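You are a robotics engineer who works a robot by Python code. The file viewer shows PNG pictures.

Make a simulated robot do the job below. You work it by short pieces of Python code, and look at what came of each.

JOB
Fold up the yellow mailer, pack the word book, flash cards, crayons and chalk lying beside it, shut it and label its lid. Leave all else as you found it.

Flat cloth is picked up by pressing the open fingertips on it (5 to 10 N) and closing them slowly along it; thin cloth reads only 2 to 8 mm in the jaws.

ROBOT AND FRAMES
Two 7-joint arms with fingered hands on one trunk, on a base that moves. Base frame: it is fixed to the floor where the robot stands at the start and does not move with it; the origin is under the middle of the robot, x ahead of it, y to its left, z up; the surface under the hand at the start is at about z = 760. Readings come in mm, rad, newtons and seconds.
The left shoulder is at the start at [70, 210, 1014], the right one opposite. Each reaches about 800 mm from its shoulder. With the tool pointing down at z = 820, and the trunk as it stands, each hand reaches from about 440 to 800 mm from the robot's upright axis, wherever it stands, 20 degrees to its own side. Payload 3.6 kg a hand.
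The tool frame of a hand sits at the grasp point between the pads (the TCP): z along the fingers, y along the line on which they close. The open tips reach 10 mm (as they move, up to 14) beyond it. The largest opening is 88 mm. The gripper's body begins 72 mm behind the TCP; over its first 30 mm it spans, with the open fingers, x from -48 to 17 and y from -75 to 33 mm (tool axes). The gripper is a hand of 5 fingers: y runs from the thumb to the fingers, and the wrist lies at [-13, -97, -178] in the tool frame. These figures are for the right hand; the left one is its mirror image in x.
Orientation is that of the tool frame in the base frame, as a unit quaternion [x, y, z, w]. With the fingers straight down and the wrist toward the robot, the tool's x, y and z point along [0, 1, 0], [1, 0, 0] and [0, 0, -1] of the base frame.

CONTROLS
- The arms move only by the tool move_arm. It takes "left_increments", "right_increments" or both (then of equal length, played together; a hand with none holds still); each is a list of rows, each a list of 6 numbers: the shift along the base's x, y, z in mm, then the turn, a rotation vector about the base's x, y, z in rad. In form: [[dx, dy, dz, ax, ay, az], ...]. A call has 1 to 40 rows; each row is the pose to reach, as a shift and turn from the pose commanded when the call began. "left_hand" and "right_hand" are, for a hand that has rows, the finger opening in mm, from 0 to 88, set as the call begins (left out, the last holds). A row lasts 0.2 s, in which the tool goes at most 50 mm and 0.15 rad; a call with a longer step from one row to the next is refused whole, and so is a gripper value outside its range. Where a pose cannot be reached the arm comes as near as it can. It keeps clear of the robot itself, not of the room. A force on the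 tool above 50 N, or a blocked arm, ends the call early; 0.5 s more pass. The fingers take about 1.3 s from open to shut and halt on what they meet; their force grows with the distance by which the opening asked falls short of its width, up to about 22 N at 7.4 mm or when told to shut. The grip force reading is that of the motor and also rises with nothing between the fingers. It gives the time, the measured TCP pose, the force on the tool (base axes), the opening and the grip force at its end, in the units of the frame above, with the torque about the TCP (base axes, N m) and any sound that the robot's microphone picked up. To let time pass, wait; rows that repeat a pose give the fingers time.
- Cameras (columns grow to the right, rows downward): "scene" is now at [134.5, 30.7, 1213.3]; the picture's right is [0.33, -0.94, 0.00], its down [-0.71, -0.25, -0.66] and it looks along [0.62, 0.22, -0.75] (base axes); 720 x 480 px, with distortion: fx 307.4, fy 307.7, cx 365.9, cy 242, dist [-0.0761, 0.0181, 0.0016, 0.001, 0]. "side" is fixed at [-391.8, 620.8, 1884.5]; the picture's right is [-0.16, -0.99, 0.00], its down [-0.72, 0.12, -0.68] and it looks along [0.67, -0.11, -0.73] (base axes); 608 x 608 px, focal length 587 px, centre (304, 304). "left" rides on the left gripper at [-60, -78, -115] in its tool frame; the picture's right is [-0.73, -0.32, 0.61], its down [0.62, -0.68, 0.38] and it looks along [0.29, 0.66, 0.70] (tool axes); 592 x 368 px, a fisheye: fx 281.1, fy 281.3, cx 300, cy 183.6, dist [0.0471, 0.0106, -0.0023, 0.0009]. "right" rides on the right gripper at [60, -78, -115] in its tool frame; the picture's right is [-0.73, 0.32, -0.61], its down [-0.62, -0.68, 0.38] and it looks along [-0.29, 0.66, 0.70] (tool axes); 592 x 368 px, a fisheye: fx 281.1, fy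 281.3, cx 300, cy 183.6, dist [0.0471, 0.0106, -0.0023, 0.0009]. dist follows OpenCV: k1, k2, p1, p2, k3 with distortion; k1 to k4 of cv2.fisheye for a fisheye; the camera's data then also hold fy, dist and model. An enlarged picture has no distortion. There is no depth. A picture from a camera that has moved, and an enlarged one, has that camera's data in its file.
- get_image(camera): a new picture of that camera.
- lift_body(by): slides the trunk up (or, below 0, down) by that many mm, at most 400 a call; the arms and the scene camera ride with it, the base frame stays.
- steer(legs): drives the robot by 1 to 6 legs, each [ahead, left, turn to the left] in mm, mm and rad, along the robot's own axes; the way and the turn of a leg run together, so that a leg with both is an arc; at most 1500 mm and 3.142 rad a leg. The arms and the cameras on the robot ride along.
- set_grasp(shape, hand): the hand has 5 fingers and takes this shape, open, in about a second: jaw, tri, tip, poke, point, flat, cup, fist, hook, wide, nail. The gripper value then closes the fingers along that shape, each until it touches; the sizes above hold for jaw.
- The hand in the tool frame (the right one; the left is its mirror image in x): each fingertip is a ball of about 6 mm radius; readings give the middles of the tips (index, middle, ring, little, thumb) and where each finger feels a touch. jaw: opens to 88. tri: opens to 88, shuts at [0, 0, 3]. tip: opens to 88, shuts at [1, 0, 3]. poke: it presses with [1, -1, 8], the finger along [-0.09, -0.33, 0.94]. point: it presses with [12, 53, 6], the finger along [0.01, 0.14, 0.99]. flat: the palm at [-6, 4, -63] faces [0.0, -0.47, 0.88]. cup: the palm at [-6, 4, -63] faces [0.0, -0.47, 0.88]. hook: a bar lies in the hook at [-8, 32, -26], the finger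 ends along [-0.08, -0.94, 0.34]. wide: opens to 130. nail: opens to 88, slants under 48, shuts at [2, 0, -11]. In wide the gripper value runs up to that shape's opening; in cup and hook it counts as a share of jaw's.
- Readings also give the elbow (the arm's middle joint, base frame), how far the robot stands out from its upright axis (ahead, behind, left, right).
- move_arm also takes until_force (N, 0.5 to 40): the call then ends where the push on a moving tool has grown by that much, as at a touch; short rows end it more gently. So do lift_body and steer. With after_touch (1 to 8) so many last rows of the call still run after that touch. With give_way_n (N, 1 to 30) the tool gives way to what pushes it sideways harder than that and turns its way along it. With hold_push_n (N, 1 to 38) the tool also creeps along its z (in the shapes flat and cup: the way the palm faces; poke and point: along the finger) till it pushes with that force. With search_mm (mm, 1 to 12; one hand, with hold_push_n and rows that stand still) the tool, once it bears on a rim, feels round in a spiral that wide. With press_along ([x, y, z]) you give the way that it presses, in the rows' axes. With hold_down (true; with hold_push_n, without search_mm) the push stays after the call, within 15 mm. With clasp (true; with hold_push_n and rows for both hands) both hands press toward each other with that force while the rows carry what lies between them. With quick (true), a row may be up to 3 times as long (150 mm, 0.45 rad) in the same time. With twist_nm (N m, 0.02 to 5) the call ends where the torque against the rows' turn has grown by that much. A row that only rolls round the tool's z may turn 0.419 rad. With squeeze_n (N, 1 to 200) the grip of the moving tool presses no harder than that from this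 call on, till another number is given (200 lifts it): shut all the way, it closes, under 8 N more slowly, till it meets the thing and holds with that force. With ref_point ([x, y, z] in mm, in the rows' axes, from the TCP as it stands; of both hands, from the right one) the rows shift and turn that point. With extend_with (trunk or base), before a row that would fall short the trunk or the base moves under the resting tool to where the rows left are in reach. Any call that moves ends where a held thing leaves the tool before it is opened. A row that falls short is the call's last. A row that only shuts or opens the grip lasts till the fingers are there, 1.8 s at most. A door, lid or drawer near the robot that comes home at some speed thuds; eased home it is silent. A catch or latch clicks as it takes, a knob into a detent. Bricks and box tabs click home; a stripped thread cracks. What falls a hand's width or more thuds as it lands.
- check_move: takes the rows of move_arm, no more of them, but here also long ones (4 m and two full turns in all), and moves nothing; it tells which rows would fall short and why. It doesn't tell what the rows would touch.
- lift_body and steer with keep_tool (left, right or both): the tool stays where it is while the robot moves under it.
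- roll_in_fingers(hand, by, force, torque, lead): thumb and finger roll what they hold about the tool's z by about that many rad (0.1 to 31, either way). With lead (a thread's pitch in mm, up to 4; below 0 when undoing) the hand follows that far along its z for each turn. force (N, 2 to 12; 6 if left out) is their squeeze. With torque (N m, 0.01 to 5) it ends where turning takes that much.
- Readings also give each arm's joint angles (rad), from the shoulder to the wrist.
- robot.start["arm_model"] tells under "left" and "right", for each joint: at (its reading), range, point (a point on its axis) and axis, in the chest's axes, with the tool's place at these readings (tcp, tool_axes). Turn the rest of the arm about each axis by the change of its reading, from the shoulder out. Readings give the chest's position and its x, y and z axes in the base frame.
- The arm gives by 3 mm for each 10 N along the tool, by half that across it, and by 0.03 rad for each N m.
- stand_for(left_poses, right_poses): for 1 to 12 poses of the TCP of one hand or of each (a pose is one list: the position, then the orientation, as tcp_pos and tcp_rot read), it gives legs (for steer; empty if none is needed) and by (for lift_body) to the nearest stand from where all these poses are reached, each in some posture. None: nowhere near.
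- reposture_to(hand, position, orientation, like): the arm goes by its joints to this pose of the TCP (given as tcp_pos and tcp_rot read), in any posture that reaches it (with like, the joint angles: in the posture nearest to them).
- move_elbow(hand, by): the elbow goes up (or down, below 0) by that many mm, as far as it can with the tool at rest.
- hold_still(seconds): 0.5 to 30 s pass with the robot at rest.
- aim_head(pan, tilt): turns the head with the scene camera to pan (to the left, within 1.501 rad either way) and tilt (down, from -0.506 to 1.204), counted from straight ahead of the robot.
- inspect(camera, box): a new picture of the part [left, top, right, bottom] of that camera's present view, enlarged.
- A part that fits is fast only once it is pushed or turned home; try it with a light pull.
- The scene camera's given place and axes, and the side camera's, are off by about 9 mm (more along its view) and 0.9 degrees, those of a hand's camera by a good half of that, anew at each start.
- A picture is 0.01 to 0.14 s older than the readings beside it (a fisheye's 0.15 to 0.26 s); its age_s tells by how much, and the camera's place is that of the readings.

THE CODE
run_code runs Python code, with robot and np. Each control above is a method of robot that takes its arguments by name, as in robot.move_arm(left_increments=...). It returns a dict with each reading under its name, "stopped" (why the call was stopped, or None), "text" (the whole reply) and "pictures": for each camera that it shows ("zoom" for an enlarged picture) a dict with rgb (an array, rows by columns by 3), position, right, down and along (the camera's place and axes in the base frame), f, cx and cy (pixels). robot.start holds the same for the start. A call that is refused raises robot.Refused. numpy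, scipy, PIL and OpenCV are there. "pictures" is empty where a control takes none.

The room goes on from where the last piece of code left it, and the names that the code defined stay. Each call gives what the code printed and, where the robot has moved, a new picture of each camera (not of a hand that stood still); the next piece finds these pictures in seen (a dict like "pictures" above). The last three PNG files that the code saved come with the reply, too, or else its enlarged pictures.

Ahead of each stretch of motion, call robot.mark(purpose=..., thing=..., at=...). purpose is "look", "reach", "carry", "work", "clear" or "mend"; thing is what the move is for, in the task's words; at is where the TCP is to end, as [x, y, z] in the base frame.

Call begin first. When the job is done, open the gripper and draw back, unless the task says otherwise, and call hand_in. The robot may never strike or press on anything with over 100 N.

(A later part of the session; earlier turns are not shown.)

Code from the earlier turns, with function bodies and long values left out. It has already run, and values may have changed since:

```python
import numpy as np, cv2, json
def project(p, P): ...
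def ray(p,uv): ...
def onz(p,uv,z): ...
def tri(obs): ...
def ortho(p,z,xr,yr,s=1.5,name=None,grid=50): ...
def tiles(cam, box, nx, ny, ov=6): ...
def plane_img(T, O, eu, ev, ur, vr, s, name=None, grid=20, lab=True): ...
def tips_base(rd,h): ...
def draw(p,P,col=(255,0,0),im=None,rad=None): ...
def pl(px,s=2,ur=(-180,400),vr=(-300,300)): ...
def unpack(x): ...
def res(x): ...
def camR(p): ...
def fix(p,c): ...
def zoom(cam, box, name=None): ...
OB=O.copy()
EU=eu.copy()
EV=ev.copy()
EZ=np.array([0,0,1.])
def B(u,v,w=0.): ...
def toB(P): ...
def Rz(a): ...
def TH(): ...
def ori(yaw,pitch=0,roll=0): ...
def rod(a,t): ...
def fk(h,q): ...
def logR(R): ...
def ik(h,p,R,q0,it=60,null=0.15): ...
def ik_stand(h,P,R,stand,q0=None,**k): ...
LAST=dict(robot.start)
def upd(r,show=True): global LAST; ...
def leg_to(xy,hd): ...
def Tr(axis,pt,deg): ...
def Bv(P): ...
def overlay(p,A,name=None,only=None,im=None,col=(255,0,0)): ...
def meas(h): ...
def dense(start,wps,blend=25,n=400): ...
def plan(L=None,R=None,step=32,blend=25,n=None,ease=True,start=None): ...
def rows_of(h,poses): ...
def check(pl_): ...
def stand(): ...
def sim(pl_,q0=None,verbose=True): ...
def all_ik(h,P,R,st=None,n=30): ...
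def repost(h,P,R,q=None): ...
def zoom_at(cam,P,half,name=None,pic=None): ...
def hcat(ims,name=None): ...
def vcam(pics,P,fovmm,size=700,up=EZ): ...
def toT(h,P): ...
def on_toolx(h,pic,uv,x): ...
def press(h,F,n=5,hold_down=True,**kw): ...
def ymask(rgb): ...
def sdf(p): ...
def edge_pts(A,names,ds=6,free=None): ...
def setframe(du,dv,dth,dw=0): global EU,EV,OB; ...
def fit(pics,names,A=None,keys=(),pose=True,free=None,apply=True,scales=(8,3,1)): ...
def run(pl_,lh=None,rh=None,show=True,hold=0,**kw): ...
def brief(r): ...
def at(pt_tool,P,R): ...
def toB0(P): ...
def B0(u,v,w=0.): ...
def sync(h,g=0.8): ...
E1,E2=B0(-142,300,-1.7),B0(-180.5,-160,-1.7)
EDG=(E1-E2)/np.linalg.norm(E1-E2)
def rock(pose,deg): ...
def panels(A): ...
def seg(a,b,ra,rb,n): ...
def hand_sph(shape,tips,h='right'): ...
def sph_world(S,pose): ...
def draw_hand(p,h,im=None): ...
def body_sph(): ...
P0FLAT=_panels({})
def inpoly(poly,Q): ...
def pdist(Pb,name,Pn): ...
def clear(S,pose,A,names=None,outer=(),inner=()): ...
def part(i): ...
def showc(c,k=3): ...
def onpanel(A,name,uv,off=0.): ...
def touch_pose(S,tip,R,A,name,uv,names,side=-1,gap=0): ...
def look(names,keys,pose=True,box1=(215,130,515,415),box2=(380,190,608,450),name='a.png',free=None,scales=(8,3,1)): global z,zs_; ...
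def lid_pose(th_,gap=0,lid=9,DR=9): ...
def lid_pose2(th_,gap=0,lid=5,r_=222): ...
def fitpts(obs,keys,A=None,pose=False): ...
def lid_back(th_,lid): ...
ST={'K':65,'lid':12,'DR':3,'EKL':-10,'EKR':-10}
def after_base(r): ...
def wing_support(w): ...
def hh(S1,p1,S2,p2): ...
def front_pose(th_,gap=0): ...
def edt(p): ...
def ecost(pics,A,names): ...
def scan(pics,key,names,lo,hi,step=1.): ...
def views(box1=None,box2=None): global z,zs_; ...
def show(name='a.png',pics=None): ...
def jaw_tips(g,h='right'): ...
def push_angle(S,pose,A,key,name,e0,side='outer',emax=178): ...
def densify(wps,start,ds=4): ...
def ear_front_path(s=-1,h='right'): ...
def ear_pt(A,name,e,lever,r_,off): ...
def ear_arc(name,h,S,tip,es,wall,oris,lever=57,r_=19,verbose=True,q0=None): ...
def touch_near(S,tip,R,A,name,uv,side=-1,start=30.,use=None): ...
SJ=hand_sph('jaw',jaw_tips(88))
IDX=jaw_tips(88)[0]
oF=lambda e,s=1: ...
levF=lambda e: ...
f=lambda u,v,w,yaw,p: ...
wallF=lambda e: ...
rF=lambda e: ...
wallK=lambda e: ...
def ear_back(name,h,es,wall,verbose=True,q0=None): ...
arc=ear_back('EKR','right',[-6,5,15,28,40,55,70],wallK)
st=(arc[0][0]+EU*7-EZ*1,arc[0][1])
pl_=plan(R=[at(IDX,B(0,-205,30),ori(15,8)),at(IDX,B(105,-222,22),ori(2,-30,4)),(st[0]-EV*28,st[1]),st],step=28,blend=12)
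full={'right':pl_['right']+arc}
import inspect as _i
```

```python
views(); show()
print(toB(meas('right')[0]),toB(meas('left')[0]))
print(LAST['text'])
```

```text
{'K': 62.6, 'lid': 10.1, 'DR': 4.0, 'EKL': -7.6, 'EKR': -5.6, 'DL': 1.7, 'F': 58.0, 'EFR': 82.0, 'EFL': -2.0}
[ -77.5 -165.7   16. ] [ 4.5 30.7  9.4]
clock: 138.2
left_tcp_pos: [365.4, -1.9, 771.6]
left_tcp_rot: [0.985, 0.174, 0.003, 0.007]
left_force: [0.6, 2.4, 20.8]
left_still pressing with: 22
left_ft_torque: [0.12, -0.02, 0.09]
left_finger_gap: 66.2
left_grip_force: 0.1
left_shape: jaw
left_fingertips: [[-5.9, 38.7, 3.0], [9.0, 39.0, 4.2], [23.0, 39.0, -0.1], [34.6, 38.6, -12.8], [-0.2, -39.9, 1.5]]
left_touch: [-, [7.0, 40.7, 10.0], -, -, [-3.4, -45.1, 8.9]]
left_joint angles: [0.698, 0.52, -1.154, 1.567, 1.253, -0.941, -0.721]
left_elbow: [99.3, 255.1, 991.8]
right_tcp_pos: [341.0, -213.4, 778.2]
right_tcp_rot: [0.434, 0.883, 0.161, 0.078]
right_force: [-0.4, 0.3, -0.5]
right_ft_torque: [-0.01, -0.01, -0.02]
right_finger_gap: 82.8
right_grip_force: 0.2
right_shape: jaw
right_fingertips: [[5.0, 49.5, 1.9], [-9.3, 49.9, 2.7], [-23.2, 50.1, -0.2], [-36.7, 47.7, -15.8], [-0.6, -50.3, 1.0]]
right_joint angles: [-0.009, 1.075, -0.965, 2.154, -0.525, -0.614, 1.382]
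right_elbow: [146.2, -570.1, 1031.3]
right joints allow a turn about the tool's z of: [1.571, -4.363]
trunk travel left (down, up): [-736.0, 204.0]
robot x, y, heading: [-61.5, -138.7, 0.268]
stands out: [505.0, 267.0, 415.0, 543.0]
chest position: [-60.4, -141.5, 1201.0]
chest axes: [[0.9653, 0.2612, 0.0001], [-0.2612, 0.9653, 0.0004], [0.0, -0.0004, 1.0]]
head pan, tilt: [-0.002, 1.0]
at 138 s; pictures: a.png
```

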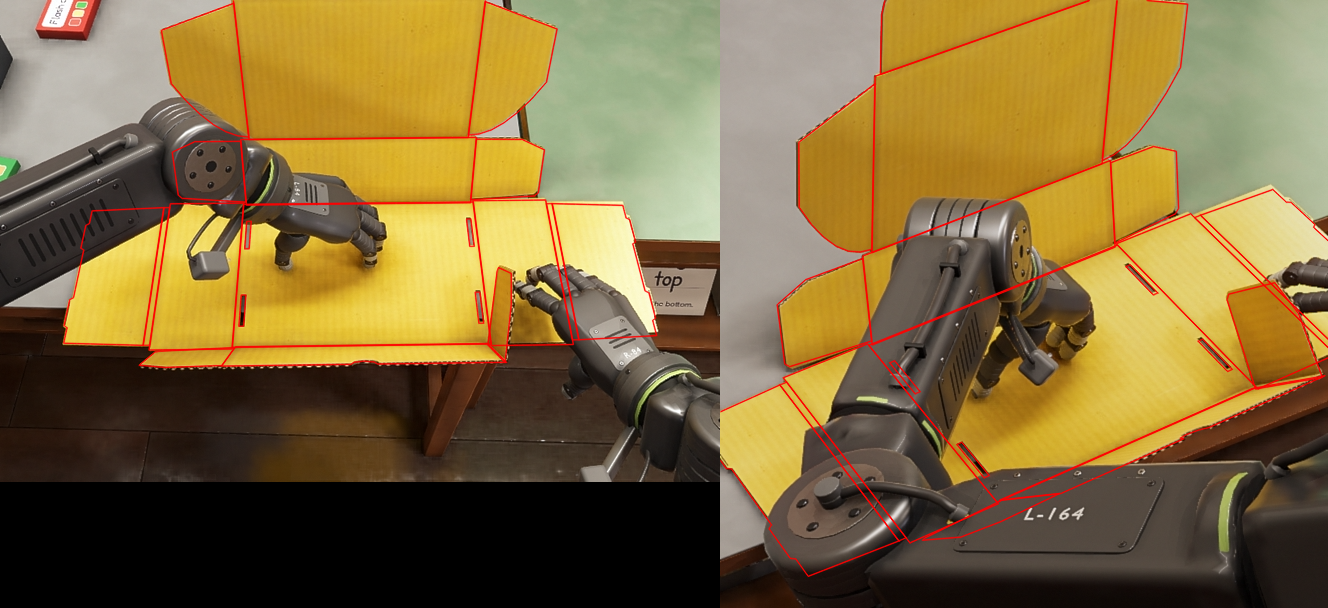

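```python
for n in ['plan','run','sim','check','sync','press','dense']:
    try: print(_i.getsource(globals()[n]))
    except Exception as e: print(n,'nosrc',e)
sim(pl_); check(pl_)
```

```text
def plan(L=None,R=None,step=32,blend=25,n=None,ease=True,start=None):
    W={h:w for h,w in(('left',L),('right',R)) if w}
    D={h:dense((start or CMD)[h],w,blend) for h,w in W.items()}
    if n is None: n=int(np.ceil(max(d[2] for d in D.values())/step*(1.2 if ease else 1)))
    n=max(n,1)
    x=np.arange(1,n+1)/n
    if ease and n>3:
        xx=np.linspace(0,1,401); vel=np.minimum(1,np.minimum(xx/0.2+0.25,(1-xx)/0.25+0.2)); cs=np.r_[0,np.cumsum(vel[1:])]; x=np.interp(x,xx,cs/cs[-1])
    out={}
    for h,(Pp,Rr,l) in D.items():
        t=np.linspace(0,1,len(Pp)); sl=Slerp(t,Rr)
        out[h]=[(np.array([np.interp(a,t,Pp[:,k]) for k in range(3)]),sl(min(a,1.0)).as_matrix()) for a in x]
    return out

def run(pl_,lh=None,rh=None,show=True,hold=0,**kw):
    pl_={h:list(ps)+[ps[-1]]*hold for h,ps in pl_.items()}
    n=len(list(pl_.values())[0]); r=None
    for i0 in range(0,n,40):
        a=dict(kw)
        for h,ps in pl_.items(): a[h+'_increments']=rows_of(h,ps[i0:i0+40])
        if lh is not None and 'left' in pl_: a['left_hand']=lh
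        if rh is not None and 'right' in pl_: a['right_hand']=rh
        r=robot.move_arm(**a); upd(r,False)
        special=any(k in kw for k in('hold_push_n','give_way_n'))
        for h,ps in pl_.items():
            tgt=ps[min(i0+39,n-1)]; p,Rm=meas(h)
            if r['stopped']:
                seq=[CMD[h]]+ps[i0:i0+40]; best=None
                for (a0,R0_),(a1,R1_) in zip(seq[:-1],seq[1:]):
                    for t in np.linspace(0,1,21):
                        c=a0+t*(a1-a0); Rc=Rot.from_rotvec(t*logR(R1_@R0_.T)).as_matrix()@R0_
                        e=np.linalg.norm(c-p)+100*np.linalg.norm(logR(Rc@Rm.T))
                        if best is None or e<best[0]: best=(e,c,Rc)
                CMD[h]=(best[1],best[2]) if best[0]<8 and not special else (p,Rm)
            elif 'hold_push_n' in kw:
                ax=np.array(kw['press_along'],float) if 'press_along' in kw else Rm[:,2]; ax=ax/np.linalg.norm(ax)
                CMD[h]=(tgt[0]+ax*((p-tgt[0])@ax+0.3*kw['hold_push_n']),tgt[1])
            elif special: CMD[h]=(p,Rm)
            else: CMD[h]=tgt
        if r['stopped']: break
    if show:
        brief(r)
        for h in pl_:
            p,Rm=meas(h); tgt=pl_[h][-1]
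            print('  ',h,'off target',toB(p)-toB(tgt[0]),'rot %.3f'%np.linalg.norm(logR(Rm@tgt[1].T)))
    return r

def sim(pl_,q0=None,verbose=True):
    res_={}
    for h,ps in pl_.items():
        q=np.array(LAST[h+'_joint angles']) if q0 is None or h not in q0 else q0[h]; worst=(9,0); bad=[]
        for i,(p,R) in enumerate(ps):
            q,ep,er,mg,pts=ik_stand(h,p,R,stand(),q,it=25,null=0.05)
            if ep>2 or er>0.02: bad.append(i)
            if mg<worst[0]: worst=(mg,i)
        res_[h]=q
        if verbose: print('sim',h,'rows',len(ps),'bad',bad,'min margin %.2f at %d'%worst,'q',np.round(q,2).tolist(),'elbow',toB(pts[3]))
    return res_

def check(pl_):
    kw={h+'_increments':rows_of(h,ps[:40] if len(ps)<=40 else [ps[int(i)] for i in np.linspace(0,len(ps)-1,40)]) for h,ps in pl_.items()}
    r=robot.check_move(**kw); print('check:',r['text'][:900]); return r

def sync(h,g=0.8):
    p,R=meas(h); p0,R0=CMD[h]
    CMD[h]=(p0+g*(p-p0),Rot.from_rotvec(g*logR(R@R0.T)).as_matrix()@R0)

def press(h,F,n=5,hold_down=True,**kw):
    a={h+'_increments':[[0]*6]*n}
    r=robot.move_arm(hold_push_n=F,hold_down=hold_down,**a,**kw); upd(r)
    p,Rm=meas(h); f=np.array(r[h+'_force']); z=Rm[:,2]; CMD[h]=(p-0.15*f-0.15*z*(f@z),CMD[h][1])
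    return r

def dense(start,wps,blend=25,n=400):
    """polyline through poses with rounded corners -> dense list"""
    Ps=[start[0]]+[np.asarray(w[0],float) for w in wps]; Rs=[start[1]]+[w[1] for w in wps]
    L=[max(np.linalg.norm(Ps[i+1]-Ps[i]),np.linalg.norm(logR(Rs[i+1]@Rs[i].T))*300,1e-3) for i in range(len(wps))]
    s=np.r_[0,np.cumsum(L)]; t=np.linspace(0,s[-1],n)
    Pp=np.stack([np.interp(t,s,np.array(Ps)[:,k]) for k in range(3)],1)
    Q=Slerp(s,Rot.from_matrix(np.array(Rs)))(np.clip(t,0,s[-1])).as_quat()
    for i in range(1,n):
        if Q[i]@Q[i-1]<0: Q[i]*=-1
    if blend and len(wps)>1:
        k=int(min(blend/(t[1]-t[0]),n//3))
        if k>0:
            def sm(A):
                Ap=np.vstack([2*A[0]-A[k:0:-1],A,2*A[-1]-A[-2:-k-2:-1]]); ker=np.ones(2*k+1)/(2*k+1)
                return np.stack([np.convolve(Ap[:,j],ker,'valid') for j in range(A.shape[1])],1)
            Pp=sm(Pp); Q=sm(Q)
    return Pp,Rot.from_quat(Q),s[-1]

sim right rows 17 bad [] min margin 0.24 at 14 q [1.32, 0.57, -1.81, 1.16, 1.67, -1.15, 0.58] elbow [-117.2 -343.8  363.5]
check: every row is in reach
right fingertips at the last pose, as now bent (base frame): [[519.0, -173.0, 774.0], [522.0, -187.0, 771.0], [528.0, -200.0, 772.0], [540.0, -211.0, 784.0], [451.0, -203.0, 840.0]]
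at 138 s; pictures: scene, side
```

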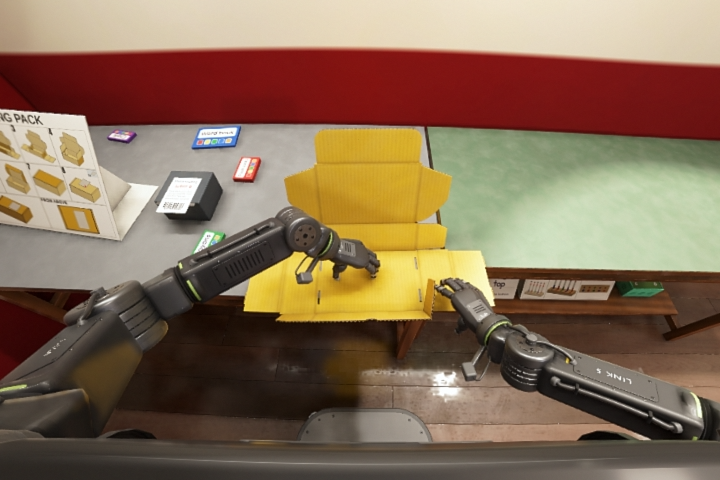

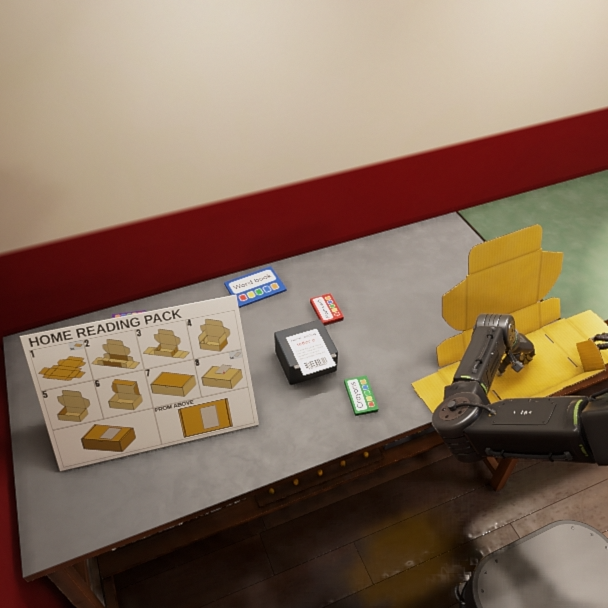

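```python
robot.mark(purpose='reach',thing='back-right ear of the mailer',at=pl_['right'][-1][0].tolist())
r=run(pl_,rh=88)
arc=ear_back('EKR','right',[-6,5,15,28,40,55,70],wallK)
views(); show()
```

```text
t=142.1 stop=None
 left B[ 4.3 30.9  9.5] F[ 0.3  1.5 22.2] gap 66.3 gf 0.1 q[0.7, 0.52, -1.15, 1.57, 1.25, -0.94, -0.72]
 right B[  68.5 -183.8   46.1] F[ 0.2 -0.6  0.1] gap 82.8 gf 0.0 q[1.14, 0.6, -1.49, 1.18, 1.44, -1.3, 0.58]
 {'left_still pressing with': 22, 'left_touch': [None, [6.2, 40.4, 9.2], None, None, [-2.8, -45.1, 8.9]]}
   right off target [-1.9 -1.8 -0.2] rot 0.003
-6 [  98.8 -174.6   13.7] EKR-middle6 0 @(97,-187) | DR-palm3 11 @(217,-173); WR-middle6 17 @(78,-188) | hands 159 thumb0/middle3 | ik 0.0 0.25 [1.3, 0.6, -1.8, 1.2, 1.6, -1.2, 0.6]
5 [  85.4 -175.5   20.2] EKR-index6 0 @(99,-175) | DR-palm3 10 @(217,-173); WR-middle6 13 @(78,-189) | hands 159 index6/ring4 | ik 0.0 0.29 [1.3, 0.7, -1.8, 1.3, 1.6, -1.1, 0.6]
15 [  72.4 -174.3   22.9] EKR-index6 0 @(99,-175) | DR-flange 6 @(262,-173); WR-middle6 14 @(74,-188) | hands 155 index6/ring4 | ik 0.0 0.31 [1.3, 0.7, -1.8, 1.5, 1.5, -1.1, 0.7]
28 [  60.1 -170.3   25. ] EKR-index6 0 @(99,-174) | WR-middle6 16 @(64,-184); SR-ring6 17 @(69,-197) | hands 147 index6/middle3 | ik 0.0 0.35 [1.3, 0.8, -1.8, 1.6, 1.4, -1.1, 0.5]
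40 [  49.7 -164.5   27.2] EKR-index6 0 @(98,-174) | WR-middle6 18 @(56,-177); SR-ring6 19 @(63,-194) | hands 138 index5/middle3 | ik 0.0 0.38 [1.2, 0.8, -1.7, 1.6, 1.4, -1.0, 0.4]
55 [  39.8 -156.1   29.5] EKR-index2 0 @(138,-173) | WR-middle6 20 @(49,-167); SR-ring6 26 @(58,-194) | hands 127 index5/middle3 | ik 0.0 0.5 [1.1, 0.9, -1.6, 1.7, 1.3, -0.9, 0.2]
70 [  32.7 -144.4   32.9] EKR-index4 0 @(119,-174) | WR-middle6 24 @(44,-152); floor-index6 36 @(33,-118) | hands 114 index5/middle3 | ik 0.0 0.63 [1.0, 1.0, -1.5, 1.7, 1.4, -0.8, -0.2]
{'K': 62.6, 'lid': 10.1, 'DR': 4.0, 'EKL': -7.6, 'EKR': -5.6, 'DL': 1.7, 'F': 58.0, 'EFR': 82.0, 'EFL': -2.0}
at 142 s; pictures: scene, right, side, a.png
```

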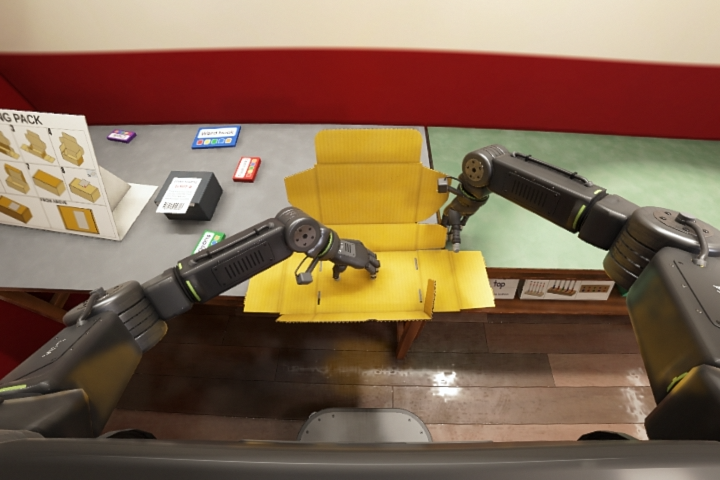

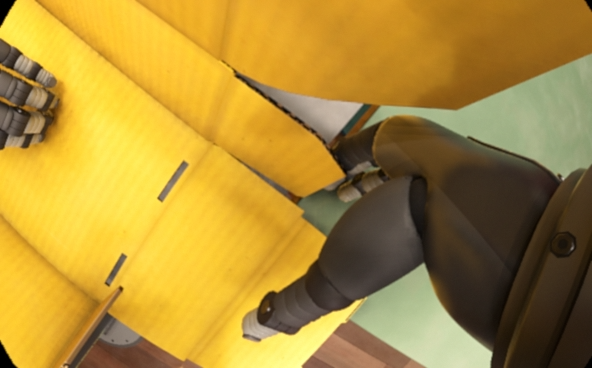

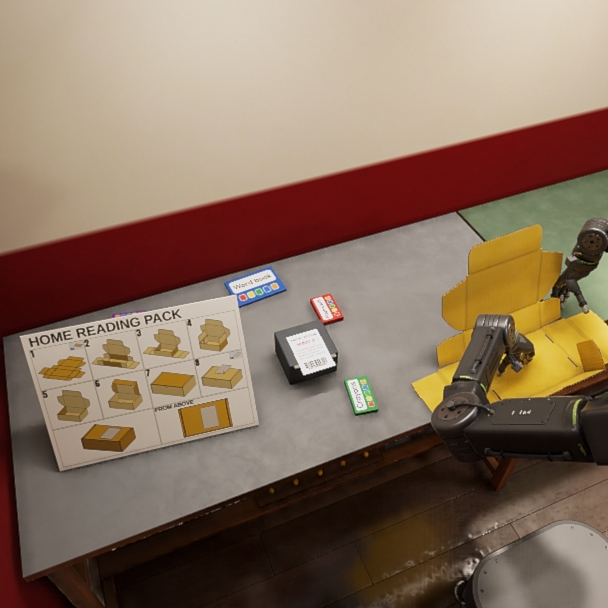

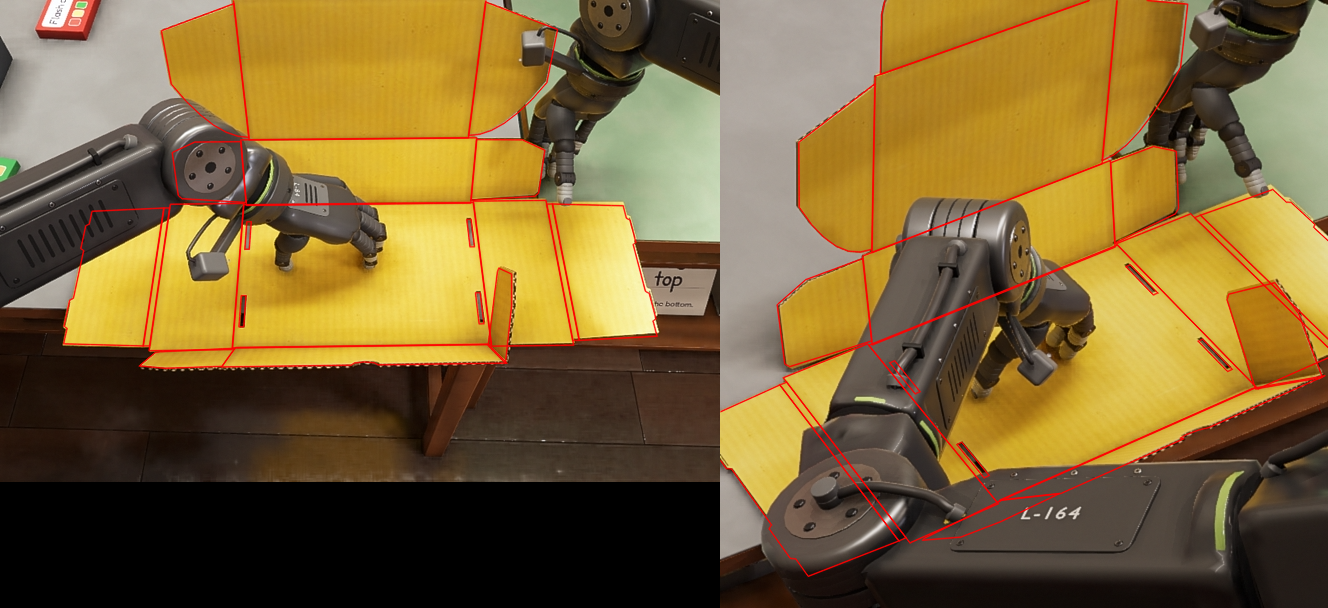

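```python
for a in arc: print(toB(a[0]))
pl_=plan(R=arc,step=14,blend=8); sim(pl_)
robot.mark(purpose='work',thing='back-right ear of the mailer',at=arc[-1][0].tolist())
r=run(pl_,rh=88)
V=views(); ST['EKR']=70; scan(V,'K',['K','lid','T','DL','DR'],55,100); scan(V,'EKR',['EKR'],40,100); show()
```

```text
[  63.5 -182.    47.3]
[  49.3 -184.6   52.5]
[  35.7 -185.2   53.9]
[  23.9 -188.4   53.1]
[  15.3 -189.2   52.5]
[   8.5 -189.7   47.3]
[   8.  -185.9   42.8]
sim right rows 28 bad [] min margin 0.20 at 0 q [0.96, 0.97, -1.44, 1.75, 1.35, -0.82, -0.18] elbow [-215.9 -436.5  329.6]
t=148.2 stop=None
 left B[ 4.5 30.6  9.5] F[ 0.4  1.5 21.6] gap 65.3 gf 0.1 q[0.7, 0.52, -1.15, 1.57, 1.25, -0.94, -0.72]
 right B[   6.2 -186.1   41.8] F[ 0.1 -0.4 -0.3] gap 80.6 gf 0.1 q[1.04, 0.98, -1.54, 1.76, 1.38, -0.76, -0.17]
 {'left_still pressing with': 22, 'left_touch': [None, [7.5, 39.3, 10.2], None, None, [-2.8, -45.2, 9.8]], 'right_touch': [[13.0, 38.0, -29.3], None, None, None, None]}
   right off target [-1.8 -0.2 -1. ] rot 0.006
K 83.0 cost 1.34 (median 2.78)
EKR 65.0 cost 1.42 (median 2.41)
{'K': 83.0, 'lid': 10.1, 'DR': 4.0, 'EKL': -7.6, 'EKR': 65.0, 'DL': 1.7, 'F': 58.0, 'EFR': 82.0, 'EFL': -2.0}
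at 149 s; pictures: scene, right, side, a.png
```

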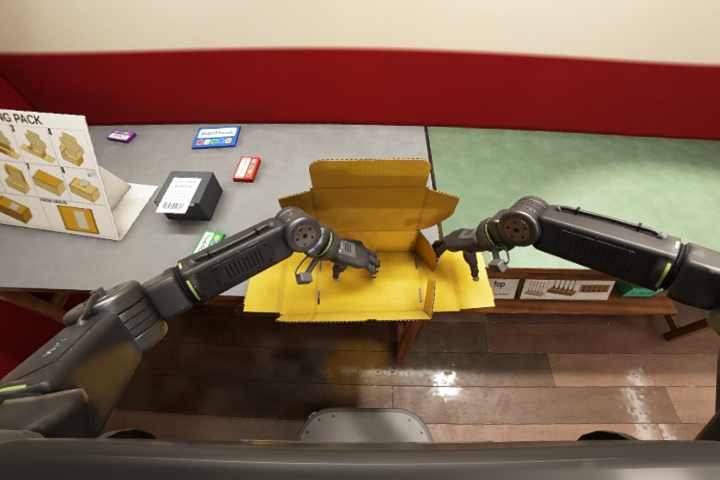

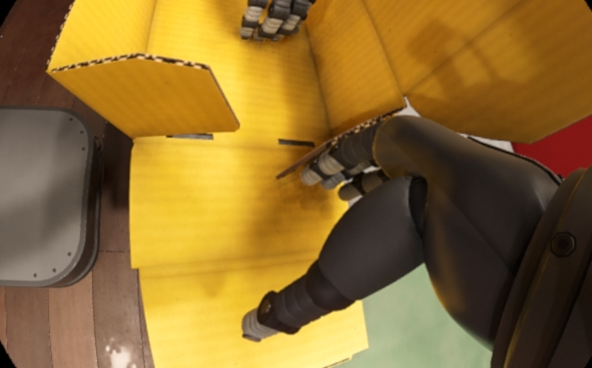

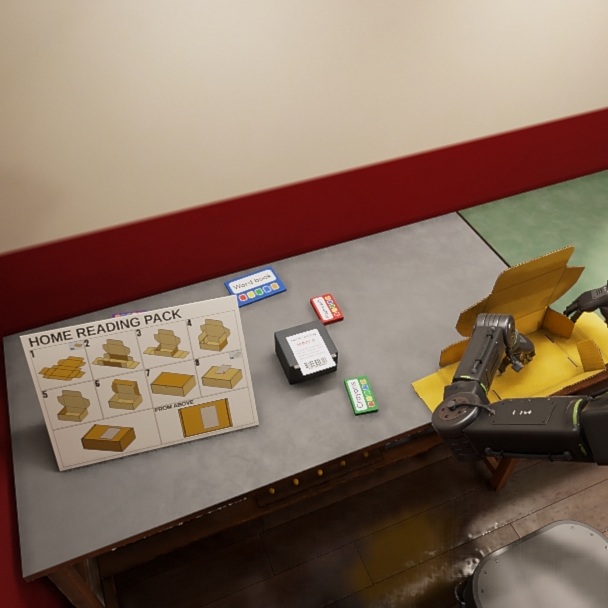

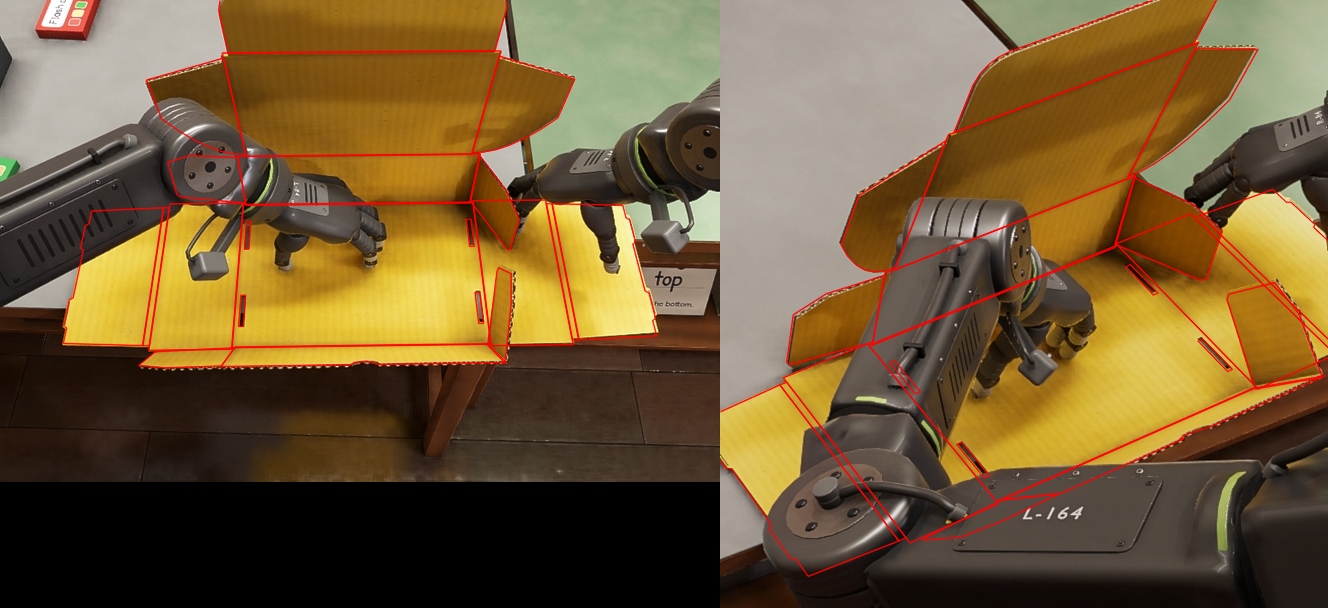

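```python
wallK2=lambda e:np.interp(e,[70,85,100,125,158],[82,80,75,66,60])
arc2=ear_back('EKR','right',[85,100,112,125,140,150,158],wallK2)
for a in arc2: print(toB(a[0]))
# clearance if the wall stays steeper than assumed
for e,a in zip([85,100,112,125,140,150,158],arc2):
    for K in (83,70,60):
        A={**ST,'K':K}
        ee,c=push_angle(SJ,a,A,'EKR','EKR',max(60,e-45))
        print(e,K,ee,showc(clear(SJ,a,A,['K','lid','DR','EFR','floor','F']),2),end=' || ')
    print()
```

```text
85 [  24.9 -129.3   30.7] EKR-index4 0 @(119,-175) | WR-middle6 23 @(38,-135); floor-index6 26 @(25,-118) | hands 98 index5/middle3 | ik 0.0 0.71 [0.9, 1.0, -1.5, 1.7, 1.4, -0.7, -0.4]
100 [  26.3 -115.6   35.5] EKR-middle4 0 @(122,-167) | K-little6 25 @(125,-116); IR-thumb0 26 @(-3,-210) | hands 85 index5/middle3 | ik 0.0 0.72 [0.9, 1.0, -1.4, 1.7, 1.6, -0.7, -0.8]
112 [  30.7 -103.9   38.6] EKR-middle5 0 @(109,-174) | SR-thumb0 28 @(-5,-197); WR-thumb0 28 @(-5,-194) | hands 71 index5/middle3 | ik 0.0 0.74 [0.8, 0.9, -1.4, 1.8, 1.5, -0.7, -0.7]
125 [ 38.8 -90.7  40.1] EKR-ring6 0 @(102,-166) | WR-thumb0 28 @(-4,-182); SR-thumb0 30 @(-4,-194) | hands 55 index5/middle3 | ik 0.0 0.73 [0.8, 0.9, -1.3, 1.8, 1.4, -0.7, -0.6]
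140 [ 49.7 -77.6  37.4] EKR-ring6 0 @(99,-171) | WR-thumb0 23 @(-5,-164); floor-index6 26 @(24,-69) | hands 39 index5/middle3 | ik 0.0 0.7 [0.8, 0.9, -1.3, 1.8, 1.1, -0.7, -0.4]
150 [ 57.4 -71.3  34.7] EKR-ring6 0 @(98,-171) | WR-thumb0 20 @(-0,-156); floor-index6 22 @(32,-62) | hands 33 index5/middle3 | ik 0.0 0.7 [0.8, 0.9, -1.3, 1.8, 1.0, -0.7, -0.3]
158 [ 64.1 -67.3  31.8] EKR-ring6 0 @(99,-171) | WR-thumb0 17 @(3,-150); floor-index6 19 @(39,-57) | hands 31 index4/middle3 | ik 0.0 0.71 [0.7, 0.8, -1.3, 1.8, 1.0, -0.7, -0.3]
[   6.7 -174.8   35.8]
[  12.5 -162.8   35.5]
[   9.7 -149.1   37.7]
[   9.9 -134.2   37.2]
[  11.7 -117.    32.5]
[  17.9 -109.2   29.3]
[  23.3 -103.9   26.1]
85 83 85 DR-little2 24 @(174,-144); floor-index6 26 @(25,-118) || 85 70 86 floor-index6 26 @(25,-118); K-ring6 37 @(97,-116) || 85 60 86 floor-index6 26 @(25,-118); EFR-index5 39 @(-84,-187) || 
100 83 101 K-little6 18 @(128,-116); DR-little2 19 @(170,-140) || 100 70 99 floor-middle6 28 @(37,-118); K-little6 28 @(122,-116) || 100 60 60 floor-middle6 28 @(37,-118); K-little6 35 @(116,-116) || 
112 83 67 K-little6 20 @(132,-114); DR-little4 23 @(157,-119) || 112 70 67 floor-middle6 31 @(33,-104); K-little6 31 @(124,-114) || 112 60 67 floor-middle6 31 @(33,-104); K-little6 39 @(117,-114) || 
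125 83 80 K-little6 21 @(133,-98); lid-little5 25 @(152,-100) || 125 70 80 floor-index6 30 @(19,-86); K-little6 33 @(125,-98) || 125 60 80 floor-index6 30 @(19,-86); EFR-palm1 39 @(-126,-187) || 
140 83 95 K-little6 17 @(130,-84); lid-little5 23 @(152,-85) || 140 70 95 floor-index6 26 @(24,-69); K-little6 29 @(123,-84) || 140 60 98 floor-index6 26 @(24,-69); EFR-thumb5 29 @(-112,-187) || 
150 83 105 K-little6 10 @(128,-78); lid-little4 17 @(152,-81) || 150 70 105 K-little6 21 @(123,-78); floor-index6 22 @(32,-62) || 150 60 150 floor-index6 22 @(32,-62); EFR-thumb2 24 @(-84,-187) || 
158 83 113 K-little6 4 @(126,-74); lid-little4 12 @(152,-77) || 158 70 115 K-little6 15 @(122,-74); floor-index6 19 @(39,-57) || 158 60 158 floor-index6 19 @(39,-57); K-ring6 20 @(99,-67) ||
at 149 s; pictures: none, as the robot has not moved
```

```python
pl_=plan(R=arc2,step=16,blend=8); sim(pl_)
robot.mark(purpose='work',thing='back-right ear of the mailer',at=arc2[-1][0].tolist())
r=run(pl_,rh=88)
V=views(); ST['EKR']=150; scan(V,'K',['K','lid','T','DL','DR'],45,100); scan(V,'EKR',['EKR'],110,175); show()
```

```text
sim right rows 16 bad [] min margin 0.64 at 0 q [0.74, 0.82, -1.28, 1.8, 0.95, -0.67, -0.26] elbow [-218.7 -405.9  275.3]
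t=152.4 stop=None
 left B[ 4.7 31.   9.6] F[ 1.   1.7 21.4] gap 67.5 gf 0.1 q[0.7, 0.52, -1.16, 1.57, 1.25, -0.95, -0.72]
 right B[  22.7 -107.6   24.7] F[-1.2 -0.4  1. ] gap 82.8 gf 0.0 q[0.9, 0.85, -1.5, 1.81, 0.95, -0.56, -0.16]
 {'left_still pressing with': 22, 'left_touch': [None, [7.4, 40.7, 10.1], None, None, [-3.6, -44.4, 8.6]], 'right_touch': [None, None, [-26.6, 54.5, 5.2], None, None]}
   right off target [-0.6 -3.7 -1.4] rot 0.006
K 68.0 cost 1.74 (median 2.83)
EKR 163.0 cost 0.87 (median 1.86)
{'K': 68.0, 'lid': 10.1, 'DR': 4.0, 'EKL': -7.6, 'EKR': 163.0, 'DL': 1.7, 'F': 58.0, 'EFR': 82.0, 'EFL': -2.0}
at 152 s; pictures: scene, right, side, a.png
```

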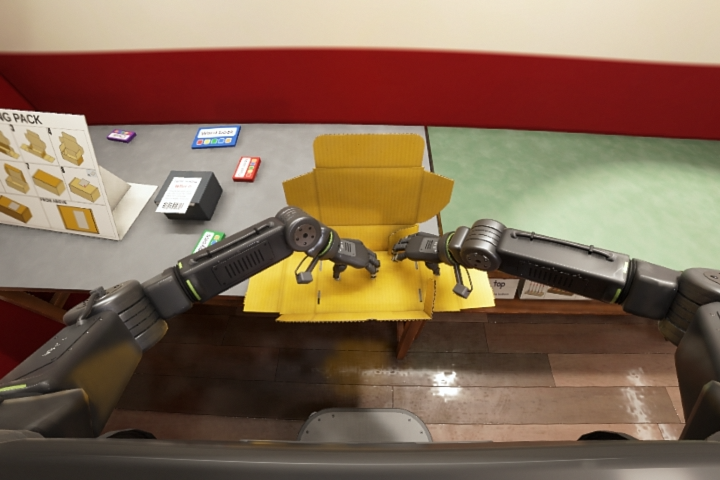

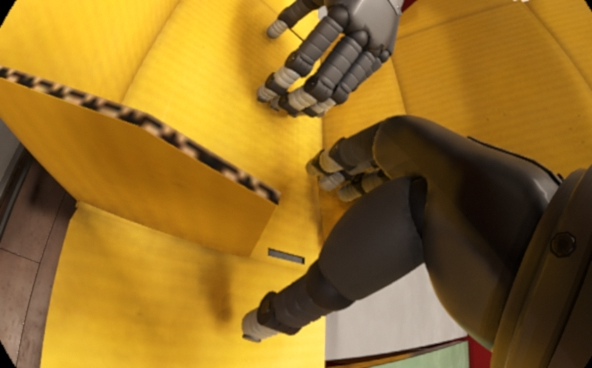

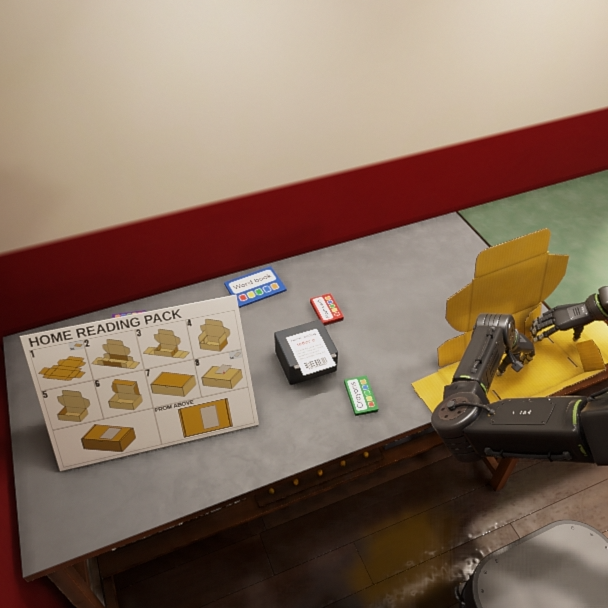

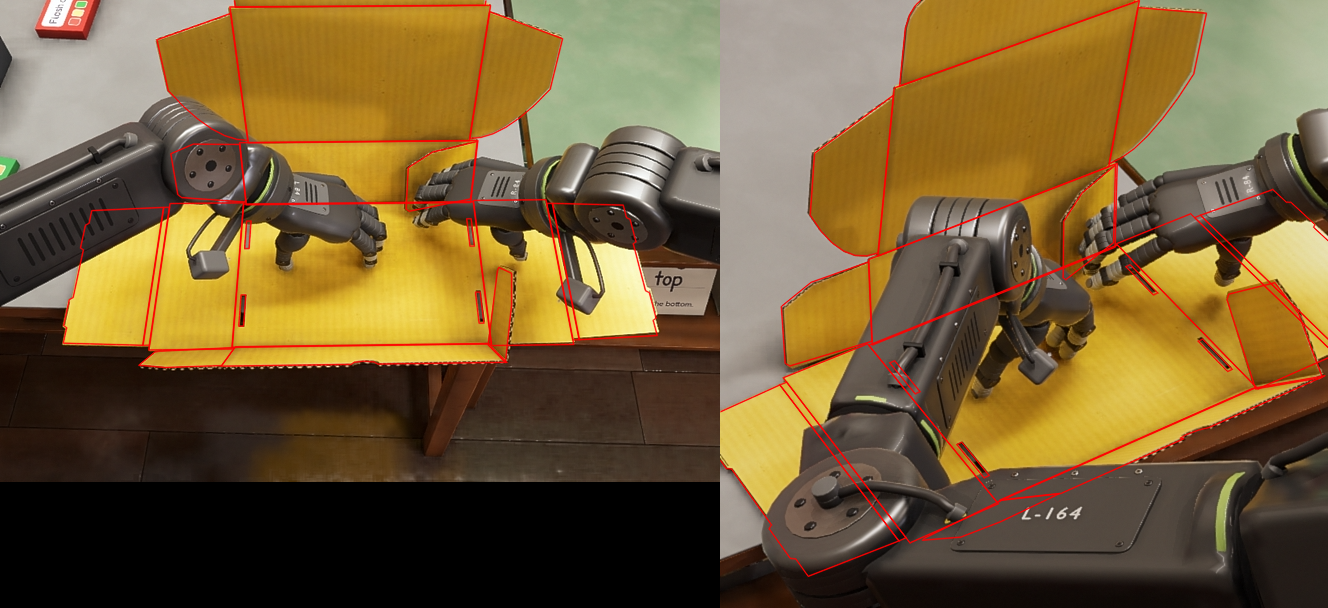

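```python
TT=jaw_tips(88,'right'); TL=jaw_tips(88,'left'); SJL=hand_sph('jaw',TL,'left')
print('shoulders',[toB(ik_stand(h,*meas(h),stand(),np.array(LAST[h+'_joint angles']))[4][1]) for h in('left','right')])
print('edge u at v', [(v, np.interp(v,[toB(E1+EDG*s)[1] for s in(-600,600)] if toB(E1+EDG)[1]>toB(E1)[1] else [toB(E1+EDG*s)[1] for s in(600,-600)], [toB(E1+EDG*s)[0] for s in(-600,600)] if toB(E1+EDG)[1]>toB(E1)[1] else [toB(E1+EDG*s)[0] for s in(600,-600)]).round(1)) for v in(-150,0,60,200)])
R=ori(68,-6,-3); holdR=at(TT[1],B(33,-68,7),R)
print(toB(holdR[0]),[toB(holdR[0]+R@t) for t in TT])
for K in (62,70):
    A={**ST,'K':K}
    for e in range(100,175,5):
        c=clear(SJ,holdR,{**A,'EKR':e},('EKR',))[0]
        print(e,round(c[0],1),part(c[2]),end='; ')
    print(showc(clear(SJ,holdR,A,['K','lid','DR','EFR','F','WR']),3))
print(hh(SJ,holdR,hand_sph('jaw',LAST['left_fingertips'],'left'),meas('left')))
# left hold: fingertips on the floor, thumb outside the front wall
for yaw in(-30,-20,-10,0):
  for pit in(-28,-35):
    for roll in (0,10,-10):
        R=ori(yaw,pit,roll); tips=np.array([toB(R@t+OB) for t in TL]); 
        P=B(0,0,0)+ (-85.5-1.7-6.8+5.5-tips[4][0])*EU+(55-tips[1][1])*EV+(6.5-tips[:4,2].min())*EZ
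        q,ep,er,mg,pts=ik_stand('left',P,R,stand(),np.array(LAST['left_joint angles']),it=80,null=0.05)
        print(yaw,pit,roll,'tcp',toB(P),'mid',toB(P+R@TL[1]),'idx w %.0f'%toB(P+R@TL[0])[2],'thumb',toB(P+R@TL[4]),'ik %.1f %.2f'%(ep,mg),np.round(q,1).tolist(),showc(clear(SJL,(P,R),{**ST,'K':90,'F':85},['F','lid','T','DL']),3))
```

```text
shoulders [array([-371.1,  223.5,  438. ]), array([-376.3, -197. ,  437.4])]
edge u at v [(-150, np.float64(-50.3)), (0, np.float64(-45.4)), (60, np.float64(-43.5)), (200, np.float64(-39.0))]
[   5.8 -110.3   14.7] [array([ 19.7, -63.6,   7.4]), array([ 33., -68.,   7.]), array([ 45.9, -72.9,  10.7]), array([ 57.1, -77.7,  27.5]), array([ -13.1, -156.4,   19. ])]
100 -7.3 palm11; 105 -12.6 palm10; 110 -9.3 palm10; 115 -8.0 little1; 120 -8.1 little2; 125 -6.8 little3; 130 -6.1 little4; 135 -5.7 little5; 140 -6.8 ring5; 145 -3.8 little6; 150 0.4 little6; 155 4.6 little6; 160 8.6 little6; 165 12.6 little6; 170 16.4 little6; WR-thumb0 12 @(-13,-156); EFR-thumb5 16 @(-102,-187); K-little6 24 @(92,-78)
100 -6.6 palm11; 105 -10.6 palm10; 110 -11.9 palm10; 115 -7.5 ring0; 120 -6.2 little1; 125 -7.6 ring1; 130 -8.5 ring2; 135 -8.0 ring3; 140 -7.1 little5; 145 -5.9 little6; 150 -1.8 little6; 155 2.3 little6; 160 6.3 little6; 165 10.2 little6; 170 13.9 little6; WR-thumb0 12 @(-13,-156); EFR-thumb5 16 @(-102,-187); K-little6 21 @(96,-78)
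31 index4/middle4
-30 -28 0 tcp [-49.9  68.6  32.6] mid [-8.3 55.   6.5] idx w 8 thumb [-88.5  90.9  55.2] ik 0.0 0.30 [1.3, 0.5, -1.9, 1.8, 1.0, -1.1, 1.0] F-thumb1 -7 @(-141,88); T-wrist 43 @(331,81); lid-wrist 48 @(301,81)
-30 -28 10 tcp [-47.9  64.8  31.8] mid [-4.2 55.   7.6] idx w 6 thumb [-88.5  83.7  54. ] ik 0.0 0.23 [1.4, 0.3, -2.1, 1.8, 1.0, -1.2, 1.2] F-thumb1 -6 @(-140,79); lid-little2 55 @(152,64); T-wrist 59 @(333,46)
-30 -28 -10 tcp [-51.8  72.6  33.8] mid [-12.6  55.    6.5] idx w 10 thumb [-88.5  98.3  56. ] ik 0.0 0.35 [1.1, 0.6, -1.7, 1.8, 1.1, -1.1, 0.8] F-thumb1 -8 @(-142,97); T-wrist 29 @(325,103); lid-wrist 32 @(301,108)
-30 -35 0 tcp [-52.5  66.8  37.6] mid [-14.1  55.    6.5] idx w 8 thumb [-88.5  87.6  65.5] ik 0.0 0.29 [1.4, 0.4, -2.0, 1.8, 1.2, -1.1, 0.9] F-thumb1 -8 @(-151,84); T-wrist 24 @(332,67); lid-wrist 30 @(301,67)
-30 -35 10 tcp [-50.1  62.3  36.7] mid [-9.  55.   7.6] idx w 6 thumb [-88.5  78.8  64.1] ik 0.0 0.23 [1.4, 0.3, -2.1, 1.7, 1.2, -1.2, 1.1] F-thumb1 -8 @(-149,74); T-wrist 39 @(333,32); lid-wrist 44 @(301,32)
-30 -35 -10 tcp [-55.   71.6  38.7] mid [-19.2  55.    6.5] idx w 10 thumb [-88.5  96.6  66.2] ik 0.0 0.34 [1.2, 0.5, -1.8, 1.7, 1.3, -1.1, 0.7] F-thumb1 -7 @(-151,94); T-wrist 10 @(325,102); lid-wrist 14 @(301,102)
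-20 -28 0 tcp [-46.6  61.2  32.6] mid [-3.3 55.   6.5] idx w 8 thumb [-88.5  76.4  55.2] ik 0.0 0.29 [1.3, 0.5, -1.9, 1.8, 1.0, -1.1, 1.2] F-thumb1 -8 @(-141,74); T-wrist 42 @(331,74); lid-wrist 47 @(301,74)
-20 -28 10 tcp [-45.2  57.   31.8] mid [-0.5 55.   7.6] idx w 6 thumb [-88.5  68.6  54. ] ik 0.0 0.22 [1.4, 0.3, -2.1, 1.8, 1.1, -1.2, 1.3] F-thumb1 -7 @(-140,65); T-wrist 53 @(331,37); lid-little2 53 @(152,67)
-20 -28 -10 tcp [-47.9  65.6  33.8] mid [-6.3 55.   6.5] idx w 10 thumb [-88.5  84.5  56. ] ik 0.0 0.35 [1.1, 0.6, -1.7, 1.8, 1.1, -1.1, 1.0] F-thumb1 -8 @(-142,84); T-wrist 32 @(325,103); lid-wrist 36 @(301,108)
-20 -35 0 tcp [-49.5  60.   37.6] mid [-9.5 55.   6.5] idx w 8 thumb [-88.5  74.2  65.5] ik 0.0 0.28 [1.4, 0.4, -2.0, 1.7, 1.2, -1.1, 1.1] F-thumb1 -7 @(-151,72); T-wrist 21 @(331,64); lid-wrist 27 @(301,64)
-20 -35 10 tcp [-47.8  55.   36.7] mid [-6.1 55.   7.6] idx w 6 thumb [-88.5  64.7  64.1] ik 0.0 0.23 [1.5, 0.3, -2.1, 1.7, 1.3, -1.2, 1.2] F-thumb1 -8 @(-149,61); T-wrist 32 @(331,26); lid-wrist 37 @(301,26)
-20 -35 -10 tcp [-51.1  65.2  38.7] mid [-13.1  55.    6.5] idx w 10 thumb [-88.5  83.9  66.2] ik 0.0 0.34 [1.2, 0.6, -1.8, 1.7, 1.3, -1.1, 0.9] F-thumb1 -7 @(-151,83); T-wrist 12 @(325,102); lid-wrist 16 @(301,102)
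-10 -28 0 tcp [-44.6  53.6  32.6] mid [-0.9 55.   6.5] idx w 8 thumb [-88.5  61.3  55.2] ik 0.0 0.28 [1.3, 0.4, -1.9, 1.8, 1.0, -1.1, 1.4] F-thumb1 -8 @(-141,60); T-wrist 42 @(331,67); lid-wrist 47 @(301,67)
-10 -28 10 tcp [-43.9  49.2  31.8] mid [ 0.5 55.   7.6] idx w 6 thumb [-88.5  53.1  54. ] ik 0.0 0.22 [1.4, 0.3, -2.1, 1.7, 1.1, -1.2, 1.5] F-thumb1 -7 @(-140,51); T-wrist 48 @(331,28); lid-wrist 52 @(301,28)
-10 -28 -10 tcp [-45.2  58.2  33.8] mid [-2.4 55.   6.5] idx w 10 thumb [-88.5  69.8  56. ] ik 0.0 0.33 [1.1, 0.6, -1.7, 1.8, 1.0, -1.1, 1.2] F-thumb1 -8 @(-142,70); T-wrist 37 @(326,103); lid-wrist 41 @(301,106)
-10 -35 0 tcp [-47.6  53.   37.6] mid [-7.4 55.   6.5] idx w 8 thumb [-88.5  60.2  65.5] ik 0.0 0.28 [1.4, 0.4, -2.0, 1.7, 1.2, -1.1, 1.3] F-thumb1 -7 @(-151,59); T-wrist 20 @(331,62); lid-wrist 27 @(301,62)
-10 -35 10 tcp [-46.8  47.8  36.7] mid [-5.6 55.   7.6] idx w 6 thumb [-88.5  50.2  64.1] ik 0.0 0.22 [1.5, 0.2, -2.1, 1.7, 1.3, -1.2, 1.4] F-thumb1 -7 @(-149,48); T-wrist 26 @(330,22); lid-wrist 31 @(301,22)
-10 -35 -10 tcp [-48.4  58.4  38.7] mid [-9.2 55.   6.5] idx w 10 thumb [-88.5  70.4  66.2] ik 0.0 0.34 [1.2, 0.6, -1.8, 1.8, 1.2, -1.1, 1.1] F-thumb1 -6 @(-151,71); T-wrist 16 @(326,102); lid-wrist 21 @(301,102)
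0 -28 0 tcp [-43.9  46.   32.6] mid [-1.1 55.   6.5] idx w 8 thumb [-88.5  46.   55.2] ik 0.0 0.27 [1.3, 0.4, -2.0, 1.8, 1.1, -1.1, 1.6] F-thumb1 -8 @(-141,46); T-wrist 44 @(332,59); lid-wrist 48 @(301,59)
0 -28 10 tcp [-43.9  41.6  31.8] mid [-1.1 55.   7.6] idx w 6 thumb [-88.5  37.7  54. ] ik 0.0 0.21 [1.5, 0.2, -2.1, 1.7, 1.2, -1.2, 1.7] F-thumb1 -8 @(-140,36); T-wrist 44 @(330,19); lid-wrist 48 @(301,19)
0 -28 -10 tcp [-43.9  50.7  33.8] mid [-1.1 55.   6.5] idx w 10 thumb [-88.5  54.6  56. ] ik 0.0 0.32 [1.2, 0.6, -1.8, 1.9, 1.0, -1.1, 1.5] F-thumb1 -8 @(-142,56); T-wrist 44 @(327,99); lid-wrist 48 @(301,99)
0 -35 0 tcp [-47.   46.   37.6] mid [-7.7 55.   6.5] idx w 8 thumb [-88.5  46.   65.5] ik 0.0 0.28 [1.4, 0.4, -2.0, 1.7, 1.2, -1.1, 1.5] F-thumb1 -7 @(-151,46); T-wrist 22 @(331,59); lid-wrist 28 @(301,59)
0 -35 10 tcp [-47.   40.7  36.7] mid [-7.7 55.   7.6] idx w 6 thumb [-88.5  35.9  64.1] ik 0.0 0.22 [1.5, 0.2, -2.1, 1.6, 1.4, -1.2, 1.5] F-thumb1 -7 @(-149,35); T-wrist 22 @(330,19); lid-wrist 27 @(301,19)
0 -35 -10 tcp [-47.   51.5  38.7] mid [-7.7 55.   6.5] idx w 10 thumb [-88.5  56.4  66.2] ik 0.0 0.34 [1.2, 0.6, -1.8, 1.8, 1.2, -1.1, 1.3] F-thumb1 -7 @(-151,58); T-wrist 22 @(327,99); lid-wrist 27 @(301,99)
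at 152 s; pictures: none, as the robot has not moved
```

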